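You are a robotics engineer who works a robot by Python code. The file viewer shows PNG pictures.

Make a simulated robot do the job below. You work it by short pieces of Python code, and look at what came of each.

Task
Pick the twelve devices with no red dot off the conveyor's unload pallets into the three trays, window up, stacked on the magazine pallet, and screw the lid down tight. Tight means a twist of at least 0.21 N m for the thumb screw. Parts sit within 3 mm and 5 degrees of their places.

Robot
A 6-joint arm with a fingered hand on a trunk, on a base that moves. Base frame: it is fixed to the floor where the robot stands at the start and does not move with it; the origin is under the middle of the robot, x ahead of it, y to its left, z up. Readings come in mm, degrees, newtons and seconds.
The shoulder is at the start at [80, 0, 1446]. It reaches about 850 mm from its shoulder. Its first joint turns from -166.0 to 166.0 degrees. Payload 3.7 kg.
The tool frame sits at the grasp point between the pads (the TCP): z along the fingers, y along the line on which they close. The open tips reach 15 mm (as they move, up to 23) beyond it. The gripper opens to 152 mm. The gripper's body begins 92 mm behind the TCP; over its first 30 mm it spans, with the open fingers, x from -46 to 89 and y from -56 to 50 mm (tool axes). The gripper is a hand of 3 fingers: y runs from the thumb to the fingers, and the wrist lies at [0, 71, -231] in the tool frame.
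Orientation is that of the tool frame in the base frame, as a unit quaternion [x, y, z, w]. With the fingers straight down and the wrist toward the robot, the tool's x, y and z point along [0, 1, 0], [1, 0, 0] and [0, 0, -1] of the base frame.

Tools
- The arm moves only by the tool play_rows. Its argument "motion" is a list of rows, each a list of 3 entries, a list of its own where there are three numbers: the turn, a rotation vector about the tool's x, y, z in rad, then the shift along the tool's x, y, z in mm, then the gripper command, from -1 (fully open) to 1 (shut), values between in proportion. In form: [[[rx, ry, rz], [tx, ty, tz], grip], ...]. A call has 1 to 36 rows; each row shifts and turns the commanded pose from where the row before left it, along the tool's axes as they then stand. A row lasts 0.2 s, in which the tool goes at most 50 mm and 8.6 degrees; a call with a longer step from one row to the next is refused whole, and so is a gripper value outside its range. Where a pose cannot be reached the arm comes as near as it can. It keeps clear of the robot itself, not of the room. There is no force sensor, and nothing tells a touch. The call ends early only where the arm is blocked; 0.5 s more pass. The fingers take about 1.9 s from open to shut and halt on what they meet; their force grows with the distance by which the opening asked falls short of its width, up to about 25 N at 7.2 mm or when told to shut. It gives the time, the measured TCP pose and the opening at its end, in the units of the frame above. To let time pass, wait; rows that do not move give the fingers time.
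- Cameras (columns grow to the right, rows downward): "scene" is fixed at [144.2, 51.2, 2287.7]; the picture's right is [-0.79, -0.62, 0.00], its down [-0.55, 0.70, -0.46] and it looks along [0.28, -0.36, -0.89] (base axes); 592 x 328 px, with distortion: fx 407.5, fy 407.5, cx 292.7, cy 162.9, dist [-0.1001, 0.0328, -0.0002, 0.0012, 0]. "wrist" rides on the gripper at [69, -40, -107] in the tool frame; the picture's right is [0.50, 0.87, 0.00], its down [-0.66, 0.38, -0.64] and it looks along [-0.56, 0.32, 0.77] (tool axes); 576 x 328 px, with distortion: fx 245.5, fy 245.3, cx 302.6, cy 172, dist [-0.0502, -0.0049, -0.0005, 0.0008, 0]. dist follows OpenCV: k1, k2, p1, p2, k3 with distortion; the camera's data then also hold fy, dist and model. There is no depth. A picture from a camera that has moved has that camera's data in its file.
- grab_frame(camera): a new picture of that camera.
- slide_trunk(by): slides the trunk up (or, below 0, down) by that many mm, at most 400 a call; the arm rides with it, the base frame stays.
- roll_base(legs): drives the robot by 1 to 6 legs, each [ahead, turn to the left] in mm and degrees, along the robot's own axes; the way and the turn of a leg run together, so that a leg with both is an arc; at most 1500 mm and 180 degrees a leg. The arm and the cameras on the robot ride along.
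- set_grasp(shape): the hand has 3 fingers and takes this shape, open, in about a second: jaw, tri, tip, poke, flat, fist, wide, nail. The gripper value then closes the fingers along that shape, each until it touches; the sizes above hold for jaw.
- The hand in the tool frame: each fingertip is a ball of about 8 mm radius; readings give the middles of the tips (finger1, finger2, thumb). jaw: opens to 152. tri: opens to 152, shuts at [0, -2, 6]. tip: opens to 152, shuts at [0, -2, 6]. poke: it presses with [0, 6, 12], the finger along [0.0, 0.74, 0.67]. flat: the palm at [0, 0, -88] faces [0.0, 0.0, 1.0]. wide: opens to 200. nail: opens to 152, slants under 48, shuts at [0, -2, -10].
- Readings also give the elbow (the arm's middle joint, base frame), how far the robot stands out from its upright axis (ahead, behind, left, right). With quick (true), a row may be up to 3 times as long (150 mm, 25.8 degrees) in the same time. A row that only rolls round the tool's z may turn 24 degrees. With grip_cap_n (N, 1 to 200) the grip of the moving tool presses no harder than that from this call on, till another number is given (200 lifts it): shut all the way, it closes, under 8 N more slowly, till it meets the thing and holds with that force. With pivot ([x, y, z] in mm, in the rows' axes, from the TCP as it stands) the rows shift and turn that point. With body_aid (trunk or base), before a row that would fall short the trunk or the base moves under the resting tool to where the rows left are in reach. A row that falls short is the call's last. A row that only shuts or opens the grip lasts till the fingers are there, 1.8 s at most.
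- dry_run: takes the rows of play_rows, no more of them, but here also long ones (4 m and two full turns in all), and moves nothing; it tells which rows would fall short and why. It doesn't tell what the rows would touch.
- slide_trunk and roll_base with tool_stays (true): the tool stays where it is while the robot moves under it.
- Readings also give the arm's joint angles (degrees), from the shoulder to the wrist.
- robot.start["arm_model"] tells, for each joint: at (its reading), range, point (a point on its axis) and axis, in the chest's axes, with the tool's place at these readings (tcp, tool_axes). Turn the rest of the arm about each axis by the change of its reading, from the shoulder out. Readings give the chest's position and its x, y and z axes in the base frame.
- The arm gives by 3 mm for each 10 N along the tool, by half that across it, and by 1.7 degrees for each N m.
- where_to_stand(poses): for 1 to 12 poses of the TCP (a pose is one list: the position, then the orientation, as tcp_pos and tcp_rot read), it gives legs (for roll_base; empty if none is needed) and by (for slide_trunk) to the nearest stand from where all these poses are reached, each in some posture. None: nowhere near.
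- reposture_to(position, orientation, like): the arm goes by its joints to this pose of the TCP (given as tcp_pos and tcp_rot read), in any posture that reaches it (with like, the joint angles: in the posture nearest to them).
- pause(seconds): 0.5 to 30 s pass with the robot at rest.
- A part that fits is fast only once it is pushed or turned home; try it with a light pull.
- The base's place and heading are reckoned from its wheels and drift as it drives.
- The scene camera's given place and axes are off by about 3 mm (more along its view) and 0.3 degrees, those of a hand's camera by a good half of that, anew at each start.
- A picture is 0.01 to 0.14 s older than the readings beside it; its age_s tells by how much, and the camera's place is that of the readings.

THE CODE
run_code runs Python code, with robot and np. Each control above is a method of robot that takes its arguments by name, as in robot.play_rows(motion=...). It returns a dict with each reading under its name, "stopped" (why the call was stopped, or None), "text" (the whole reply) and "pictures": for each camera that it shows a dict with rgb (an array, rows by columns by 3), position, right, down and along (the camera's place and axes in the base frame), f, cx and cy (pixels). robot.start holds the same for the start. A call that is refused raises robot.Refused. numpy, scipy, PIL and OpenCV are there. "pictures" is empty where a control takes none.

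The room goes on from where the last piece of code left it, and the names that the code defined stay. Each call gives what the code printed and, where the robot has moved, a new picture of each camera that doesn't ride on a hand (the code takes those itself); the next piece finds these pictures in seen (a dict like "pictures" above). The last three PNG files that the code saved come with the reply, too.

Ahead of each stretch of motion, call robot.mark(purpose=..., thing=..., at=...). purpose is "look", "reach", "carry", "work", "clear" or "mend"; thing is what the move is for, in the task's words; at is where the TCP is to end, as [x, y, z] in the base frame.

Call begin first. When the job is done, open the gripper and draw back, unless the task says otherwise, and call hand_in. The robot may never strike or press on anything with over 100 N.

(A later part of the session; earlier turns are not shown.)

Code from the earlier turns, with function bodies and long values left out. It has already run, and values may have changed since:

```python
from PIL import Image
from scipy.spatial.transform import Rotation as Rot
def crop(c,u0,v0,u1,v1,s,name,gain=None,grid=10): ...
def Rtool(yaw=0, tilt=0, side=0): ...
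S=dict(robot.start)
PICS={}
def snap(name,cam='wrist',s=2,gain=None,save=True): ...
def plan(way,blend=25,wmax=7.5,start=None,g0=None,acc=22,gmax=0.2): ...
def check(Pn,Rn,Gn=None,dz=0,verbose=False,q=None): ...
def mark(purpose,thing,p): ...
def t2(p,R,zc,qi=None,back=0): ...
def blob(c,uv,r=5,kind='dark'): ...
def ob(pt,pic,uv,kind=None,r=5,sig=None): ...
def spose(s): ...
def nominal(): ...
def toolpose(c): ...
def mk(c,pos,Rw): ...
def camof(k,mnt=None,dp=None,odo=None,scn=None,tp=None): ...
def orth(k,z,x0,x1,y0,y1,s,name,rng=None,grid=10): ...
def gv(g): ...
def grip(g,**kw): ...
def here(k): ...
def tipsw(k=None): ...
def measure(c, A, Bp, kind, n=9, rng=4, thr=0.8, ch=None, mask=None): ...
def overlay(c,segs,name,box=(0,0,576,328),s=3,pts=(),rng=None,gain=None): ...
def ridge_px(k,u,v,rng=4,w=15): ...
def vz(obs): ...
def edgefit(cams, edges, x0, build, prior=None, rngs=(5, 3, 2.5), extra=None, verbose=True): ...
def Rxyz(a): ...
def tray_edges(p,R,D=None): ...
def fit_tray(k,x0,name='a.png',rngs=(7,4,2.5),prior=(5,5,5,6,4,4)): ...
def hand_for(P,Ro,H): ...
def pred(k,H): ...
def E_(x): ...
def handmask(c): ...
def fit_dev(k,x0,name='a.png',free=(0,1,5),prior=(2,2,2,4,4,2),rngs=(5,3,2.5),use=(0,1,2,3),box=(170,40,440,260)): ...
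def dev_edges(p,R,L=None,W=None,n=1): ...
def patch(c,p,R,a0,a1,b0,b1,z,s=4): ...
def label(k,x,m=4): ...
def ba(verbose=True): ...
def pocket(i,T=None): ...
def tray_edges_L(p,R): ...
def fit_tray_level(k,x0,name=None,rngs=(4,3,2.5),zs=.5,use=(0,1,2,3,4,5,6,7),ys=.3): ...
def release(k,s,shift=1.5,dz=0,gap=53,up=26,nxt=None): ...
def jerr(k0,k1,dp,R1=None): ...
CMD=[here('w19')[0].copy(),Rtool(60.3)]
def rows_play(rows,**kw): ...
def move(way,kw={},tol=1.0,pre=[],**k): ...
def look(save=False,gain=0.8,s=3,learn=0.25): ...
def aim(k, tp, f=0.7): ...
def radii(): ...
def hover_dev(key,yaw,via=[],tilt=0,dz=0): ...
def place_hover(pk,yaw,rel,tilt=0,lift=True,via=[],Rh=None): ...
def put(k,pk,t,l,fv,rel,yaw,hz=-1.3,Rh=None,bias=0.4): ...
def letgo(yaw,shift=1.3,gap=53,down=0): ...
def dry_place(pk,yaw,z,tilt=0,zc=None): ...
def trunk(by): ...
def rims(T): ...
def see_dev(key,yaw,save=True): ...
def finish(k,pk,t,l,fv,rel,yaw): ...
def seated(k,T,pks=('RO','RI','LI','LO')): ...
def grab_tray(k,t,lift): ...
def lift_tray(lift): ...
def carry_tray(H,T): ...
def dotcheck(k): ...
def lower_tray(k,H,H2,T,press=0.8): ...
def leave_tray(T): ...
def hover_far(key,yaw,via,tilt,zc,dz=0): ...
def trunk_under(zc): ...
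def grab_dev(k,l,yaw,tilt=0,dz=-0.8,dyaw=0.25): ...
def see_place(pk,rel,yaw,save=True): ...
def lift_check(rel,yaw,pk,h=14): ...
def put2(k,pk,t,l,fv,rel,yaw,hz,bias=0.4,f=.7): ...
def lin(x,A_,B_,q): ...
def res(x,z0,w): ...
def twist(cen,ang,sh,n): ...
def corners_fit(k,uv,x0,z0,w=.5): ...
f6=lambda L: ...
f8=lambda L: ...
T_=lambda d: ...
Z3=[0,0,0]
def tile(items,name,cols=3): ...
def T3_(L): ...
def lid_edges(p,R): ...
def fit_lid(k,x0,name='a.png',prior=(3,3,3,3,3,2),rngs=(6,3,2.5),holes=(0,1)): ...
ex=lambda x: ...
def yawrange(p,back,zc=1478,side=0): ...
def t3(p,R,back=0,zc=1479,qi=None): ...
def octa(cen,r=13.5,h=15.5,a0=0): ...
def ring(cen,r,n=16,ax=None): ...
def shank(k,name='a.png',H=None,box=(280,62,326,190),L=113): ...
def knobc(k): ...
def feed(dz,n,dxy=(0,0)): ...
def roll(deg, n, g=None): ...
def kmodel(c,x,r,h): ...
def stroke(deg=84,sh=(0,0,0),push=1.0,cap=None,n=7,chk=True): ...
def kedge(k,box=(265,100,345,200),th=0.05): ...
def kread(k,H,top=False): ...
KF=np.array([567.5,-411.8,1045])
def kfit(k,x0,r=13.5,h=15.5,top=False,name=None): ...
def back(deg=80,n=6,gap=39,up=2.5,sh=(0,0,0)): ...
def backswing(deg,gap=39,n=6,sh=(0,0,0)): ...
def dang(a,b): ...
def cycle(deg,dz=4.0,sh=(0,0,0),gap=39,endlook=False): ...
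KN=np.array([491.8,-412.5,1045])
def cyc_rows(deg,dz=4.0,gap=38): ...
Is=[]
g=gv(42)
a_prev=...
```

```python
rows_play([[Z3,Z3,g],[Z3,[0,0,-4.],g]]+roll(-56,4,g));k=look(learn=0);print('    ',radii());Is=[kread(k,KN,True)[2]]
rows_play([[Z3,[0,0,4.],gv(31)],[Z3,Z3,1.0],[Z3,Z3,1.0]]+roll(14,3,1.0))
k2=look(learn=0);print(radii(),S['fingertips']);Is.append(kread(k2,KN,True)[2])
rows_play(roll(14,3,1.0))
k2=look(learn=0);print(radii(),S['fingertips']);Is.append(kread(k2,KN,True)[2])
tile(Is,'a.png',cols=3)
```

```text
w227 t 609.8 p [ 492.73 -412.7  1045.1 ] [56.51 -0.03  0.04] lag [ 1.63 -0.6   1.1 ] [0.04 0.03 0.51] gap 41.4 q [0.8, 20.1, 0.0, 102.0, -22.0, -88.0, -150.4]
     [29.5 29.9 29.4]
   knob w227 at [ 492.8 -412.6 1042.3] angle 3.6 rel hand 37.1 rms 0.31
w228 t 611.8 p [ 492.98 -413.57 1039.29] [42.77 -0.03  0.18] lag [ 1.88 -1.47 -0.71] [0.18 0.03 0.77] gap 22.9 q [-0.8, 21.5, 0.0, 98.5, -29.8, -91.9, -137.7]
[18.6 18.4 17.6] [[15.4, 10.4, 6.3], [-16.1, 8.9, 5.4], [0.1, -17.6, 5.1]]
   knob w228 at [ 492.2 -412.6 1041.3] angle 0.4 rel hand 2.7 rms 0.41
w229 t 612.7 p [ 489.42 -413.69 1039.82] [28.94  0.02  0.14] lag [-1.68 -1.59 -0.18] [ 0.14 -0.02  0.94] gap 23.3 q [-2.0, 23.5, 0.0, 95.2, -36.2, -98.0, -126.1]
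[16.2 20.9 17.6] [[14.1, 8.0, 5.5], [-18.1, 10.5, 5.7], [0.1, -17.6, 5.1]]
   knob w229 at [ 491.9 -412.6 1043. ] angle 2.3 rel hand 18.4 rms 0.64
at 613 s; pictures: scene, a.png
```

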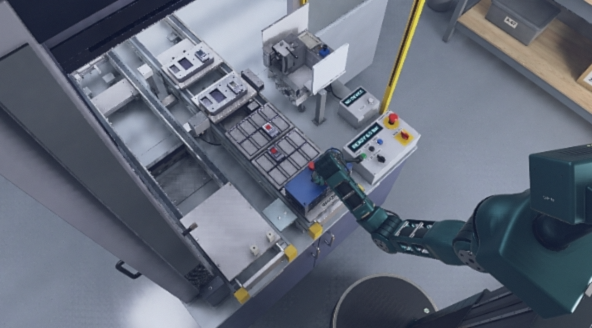

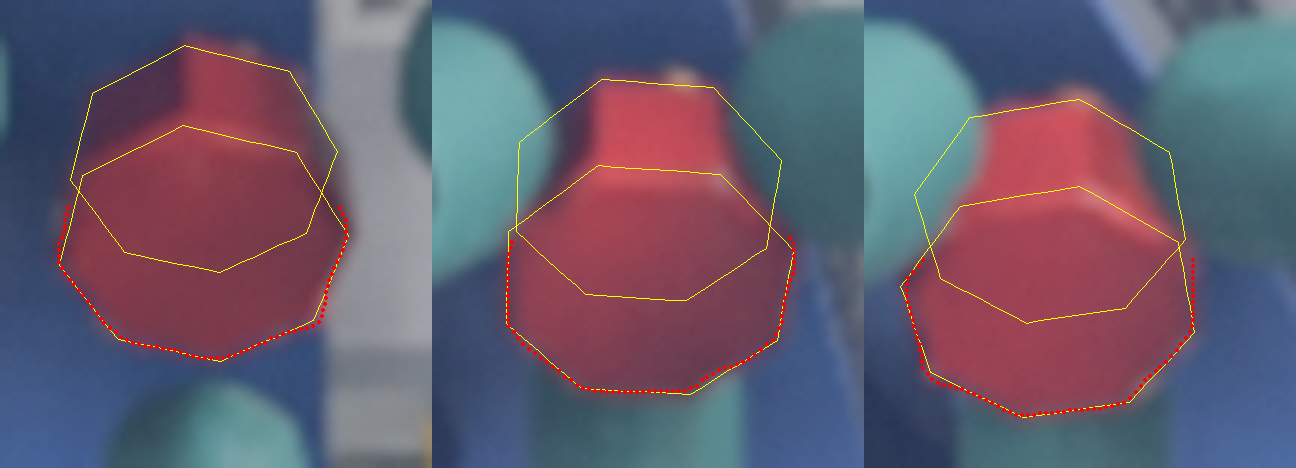

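```python
p0=CMD[0].copy();R0=CMD[1].copy()
mark('clear','second thumb screw',p0+[0,0,22])
rows_play([[Z3,Z3,gv(39)]])
tp=np.array([567.4,-412.0,1045.5])
mark('reach','first thumb screw',[567.4,-412,1039.5])
way=[(p0+[0,0,24],R0,gv(39),14,8),(tp+[0,0,19],Rtool(64),gv(40),30,8),(tp,Rtool(64),gv(39),12)]
move(way)
k=look(learn=0);print(radii());Is=[kread(k,KF-[0,0,4],True)[2]]
tile(Is,'a.png',cols=1)
```

```text
rows 10 ik err 0.0 qmin [  -2.   24.    0.   83.  -37. -101. -156.] qmax [   2.   32.    0.   97.  -17.  -78. -125.] elbow zmin [ 212. -372. 1176.]
w230 t 616.5 p [ 568.38 -412.31 1044.29] [64.16 -0.16  0.08] lag [ 0.98 -0.31 -1.21] [0.08 0.16 0.16] gap 39.6 q [2.1, 31.6, 0.0, 82.2, -17.1, -77.8, -155.3]
[28.3 29.  28.3]
   knob w230 at [ 567.2 -411.8 1040.2] angle 40.9 rel hand 21.8 rms 0.26
at 617 s; pictures: scene, a.png
```

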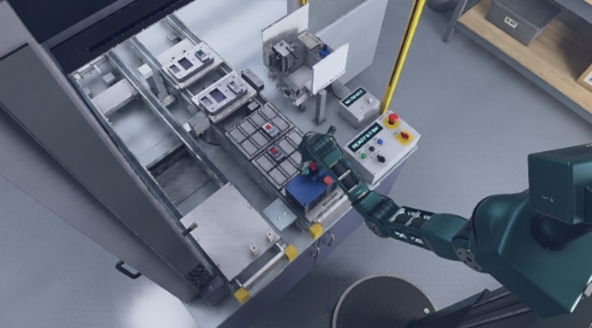

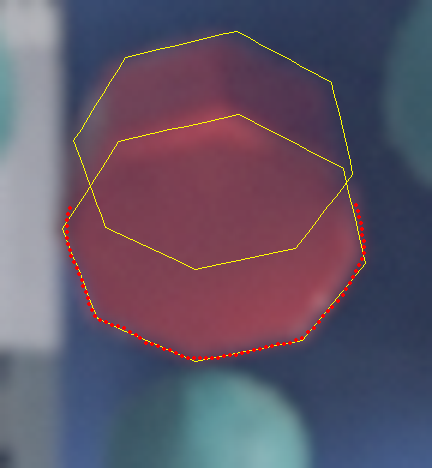

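```python
mark('work','first thumb screw',[567.4,-412,1039.5])
rows_play([[Z3,[0,0,5.],gv(31)],[Z3,Z3,1.0],[Z3,Z3,1.0]]+roll(24,4,1.0))
k=look(learn=0);print(radii());Is=[kread(k,KF-[0,0,4],True)[2]]
tile(Is,'a.png',cols=1)
```

```text
w231 t 619.3 p [ 571.71 -412.26 1038.81] [41.17  0.05 -0.12] lag [ 4.31 -0.26 -1.69] [-0.12 -0.05  1.17] gap 22.5 q [-0.6, 34.7, 0.0, 75.4, -30.9, -83.9, -131.7]
[22.4 16.2 15.7]
   knob w231 at [ 568.3 -412.1 1041. ] angle 41.4 rel hand 0.2 rms 0.44
at 619 s; pictures: scene, a.png
```

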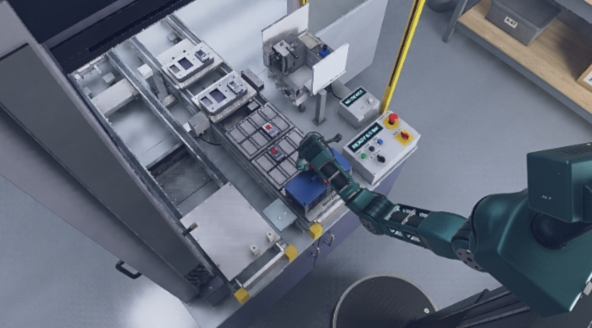

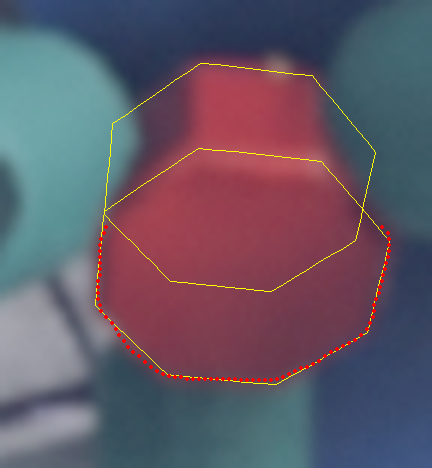

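```python
p0=CMD[0].copy();R0=CMD[1].copy()
tp=np.array([455,-400,1160.])
mark('clear','thumb screw',tp)
way=[(p0+[0,0,10],R0,gv(37),10,3),(p0+[0,0,45],R0,gv(50),24,20),(tp,Rtool(55),gv(110),36)]
pl=plan(way,start=(CMD[0],CMD[1]),g0=gv(31));e,Q=check(*pl)
if e<1:
    rows_play([[Z3,Z3,gv(31)]]);move(way)
    k=look(save=True,s=2,learn=0);snap('s9','scene',save=False)
    crop(PICS['s9'],200,70,420,260,6,'a.png',grid=0)
```

```text
rows 8 ik err 0.0 qmin [  -2.   27.    0.   77.  -31. -113. -159.] qmax [  -1.   36.    0.  122.  -26.  -85. -131.] elbow zmin [ 231. -372. 1186.]
rows 8 ik err 0.0 qmin [  -2.   27.    0.   76.  -31. -113. -159.] qmax [  -1.   36.    0.  121.  -26.  -85. -131.] elbow zmin [ 230. -373. 1186.]
w232 t 623.0 p [ 456.8  -400.73 1160.  ] [55.11  0.12  0.1 ] lag [ 1.8  -0.73  0.  ] [ 0.1  -0.12  0.11] gap 104.9 q [-1.4, 27.3, 0.0, 120.8, -26.1, -112.8, -158.7]
at 623 s; pictures: scene, w232.png, a.png
```

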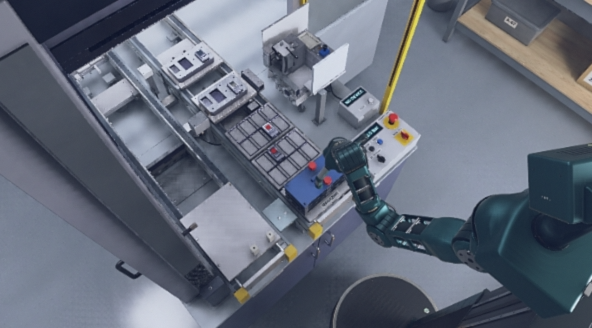

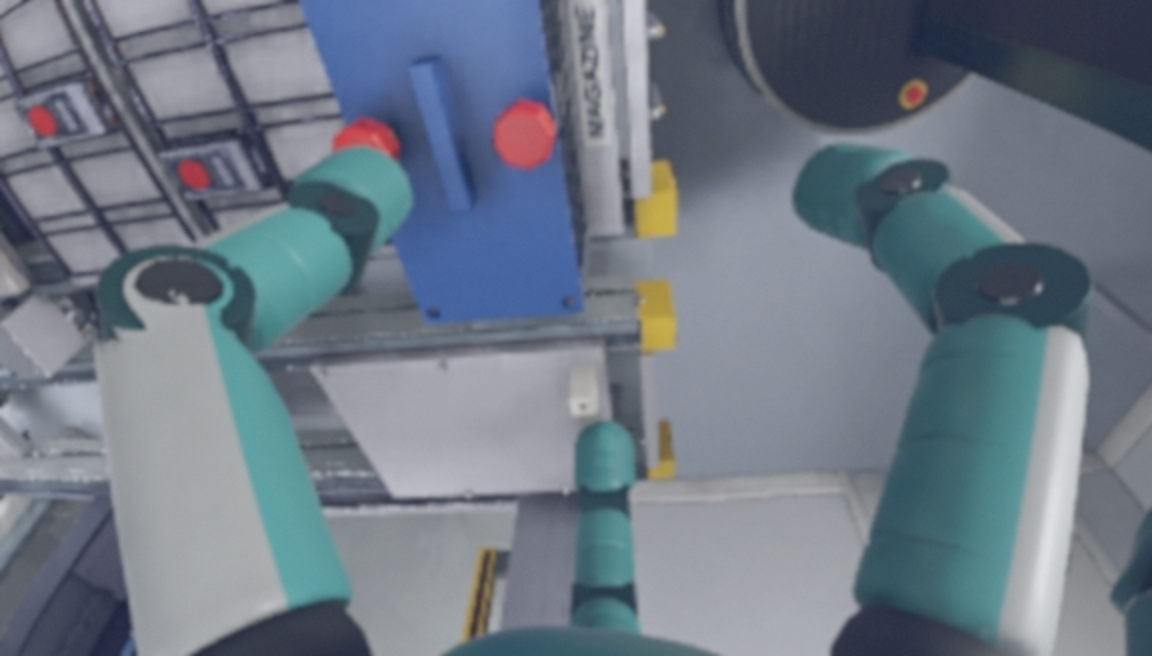

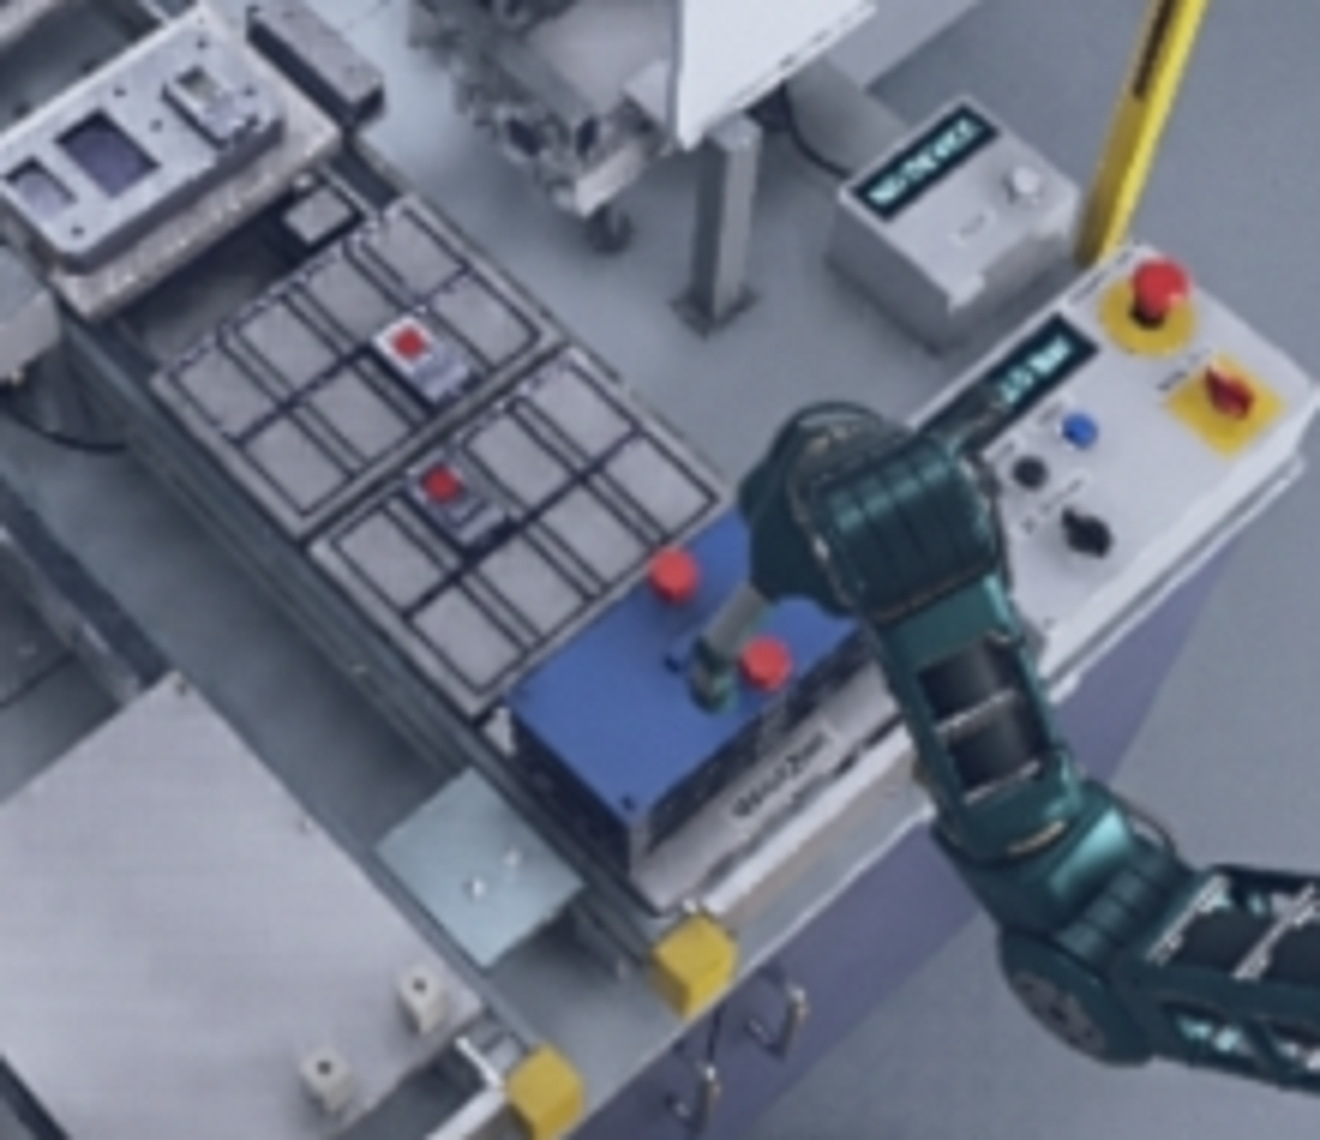

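```python
a=robot.start['pictures']['scene'];b=PICS['s9']
tile([crop(a,130,10,440,310,3,None,grid=0),crop(b,130,10,440,310,3,None,grid=0)],'a.png',cols=2)
```

```text
at 623 s; pictures: a.png
```

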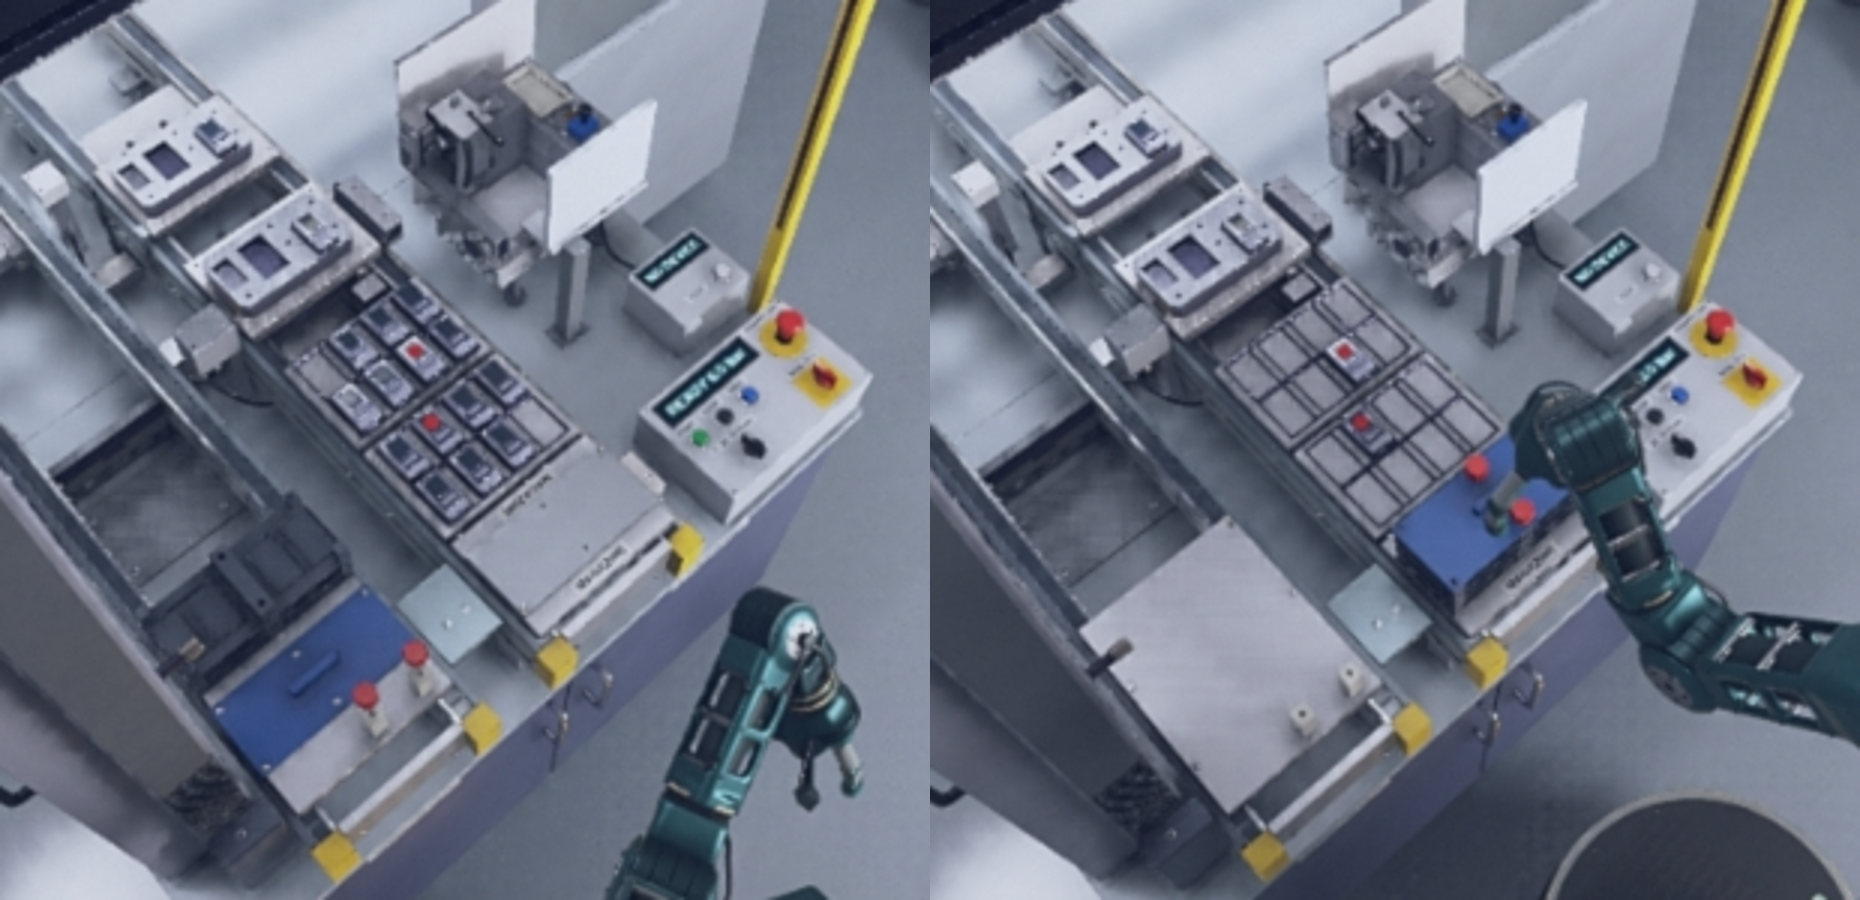

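Request:
hand_in()

```text
Handed in.
```

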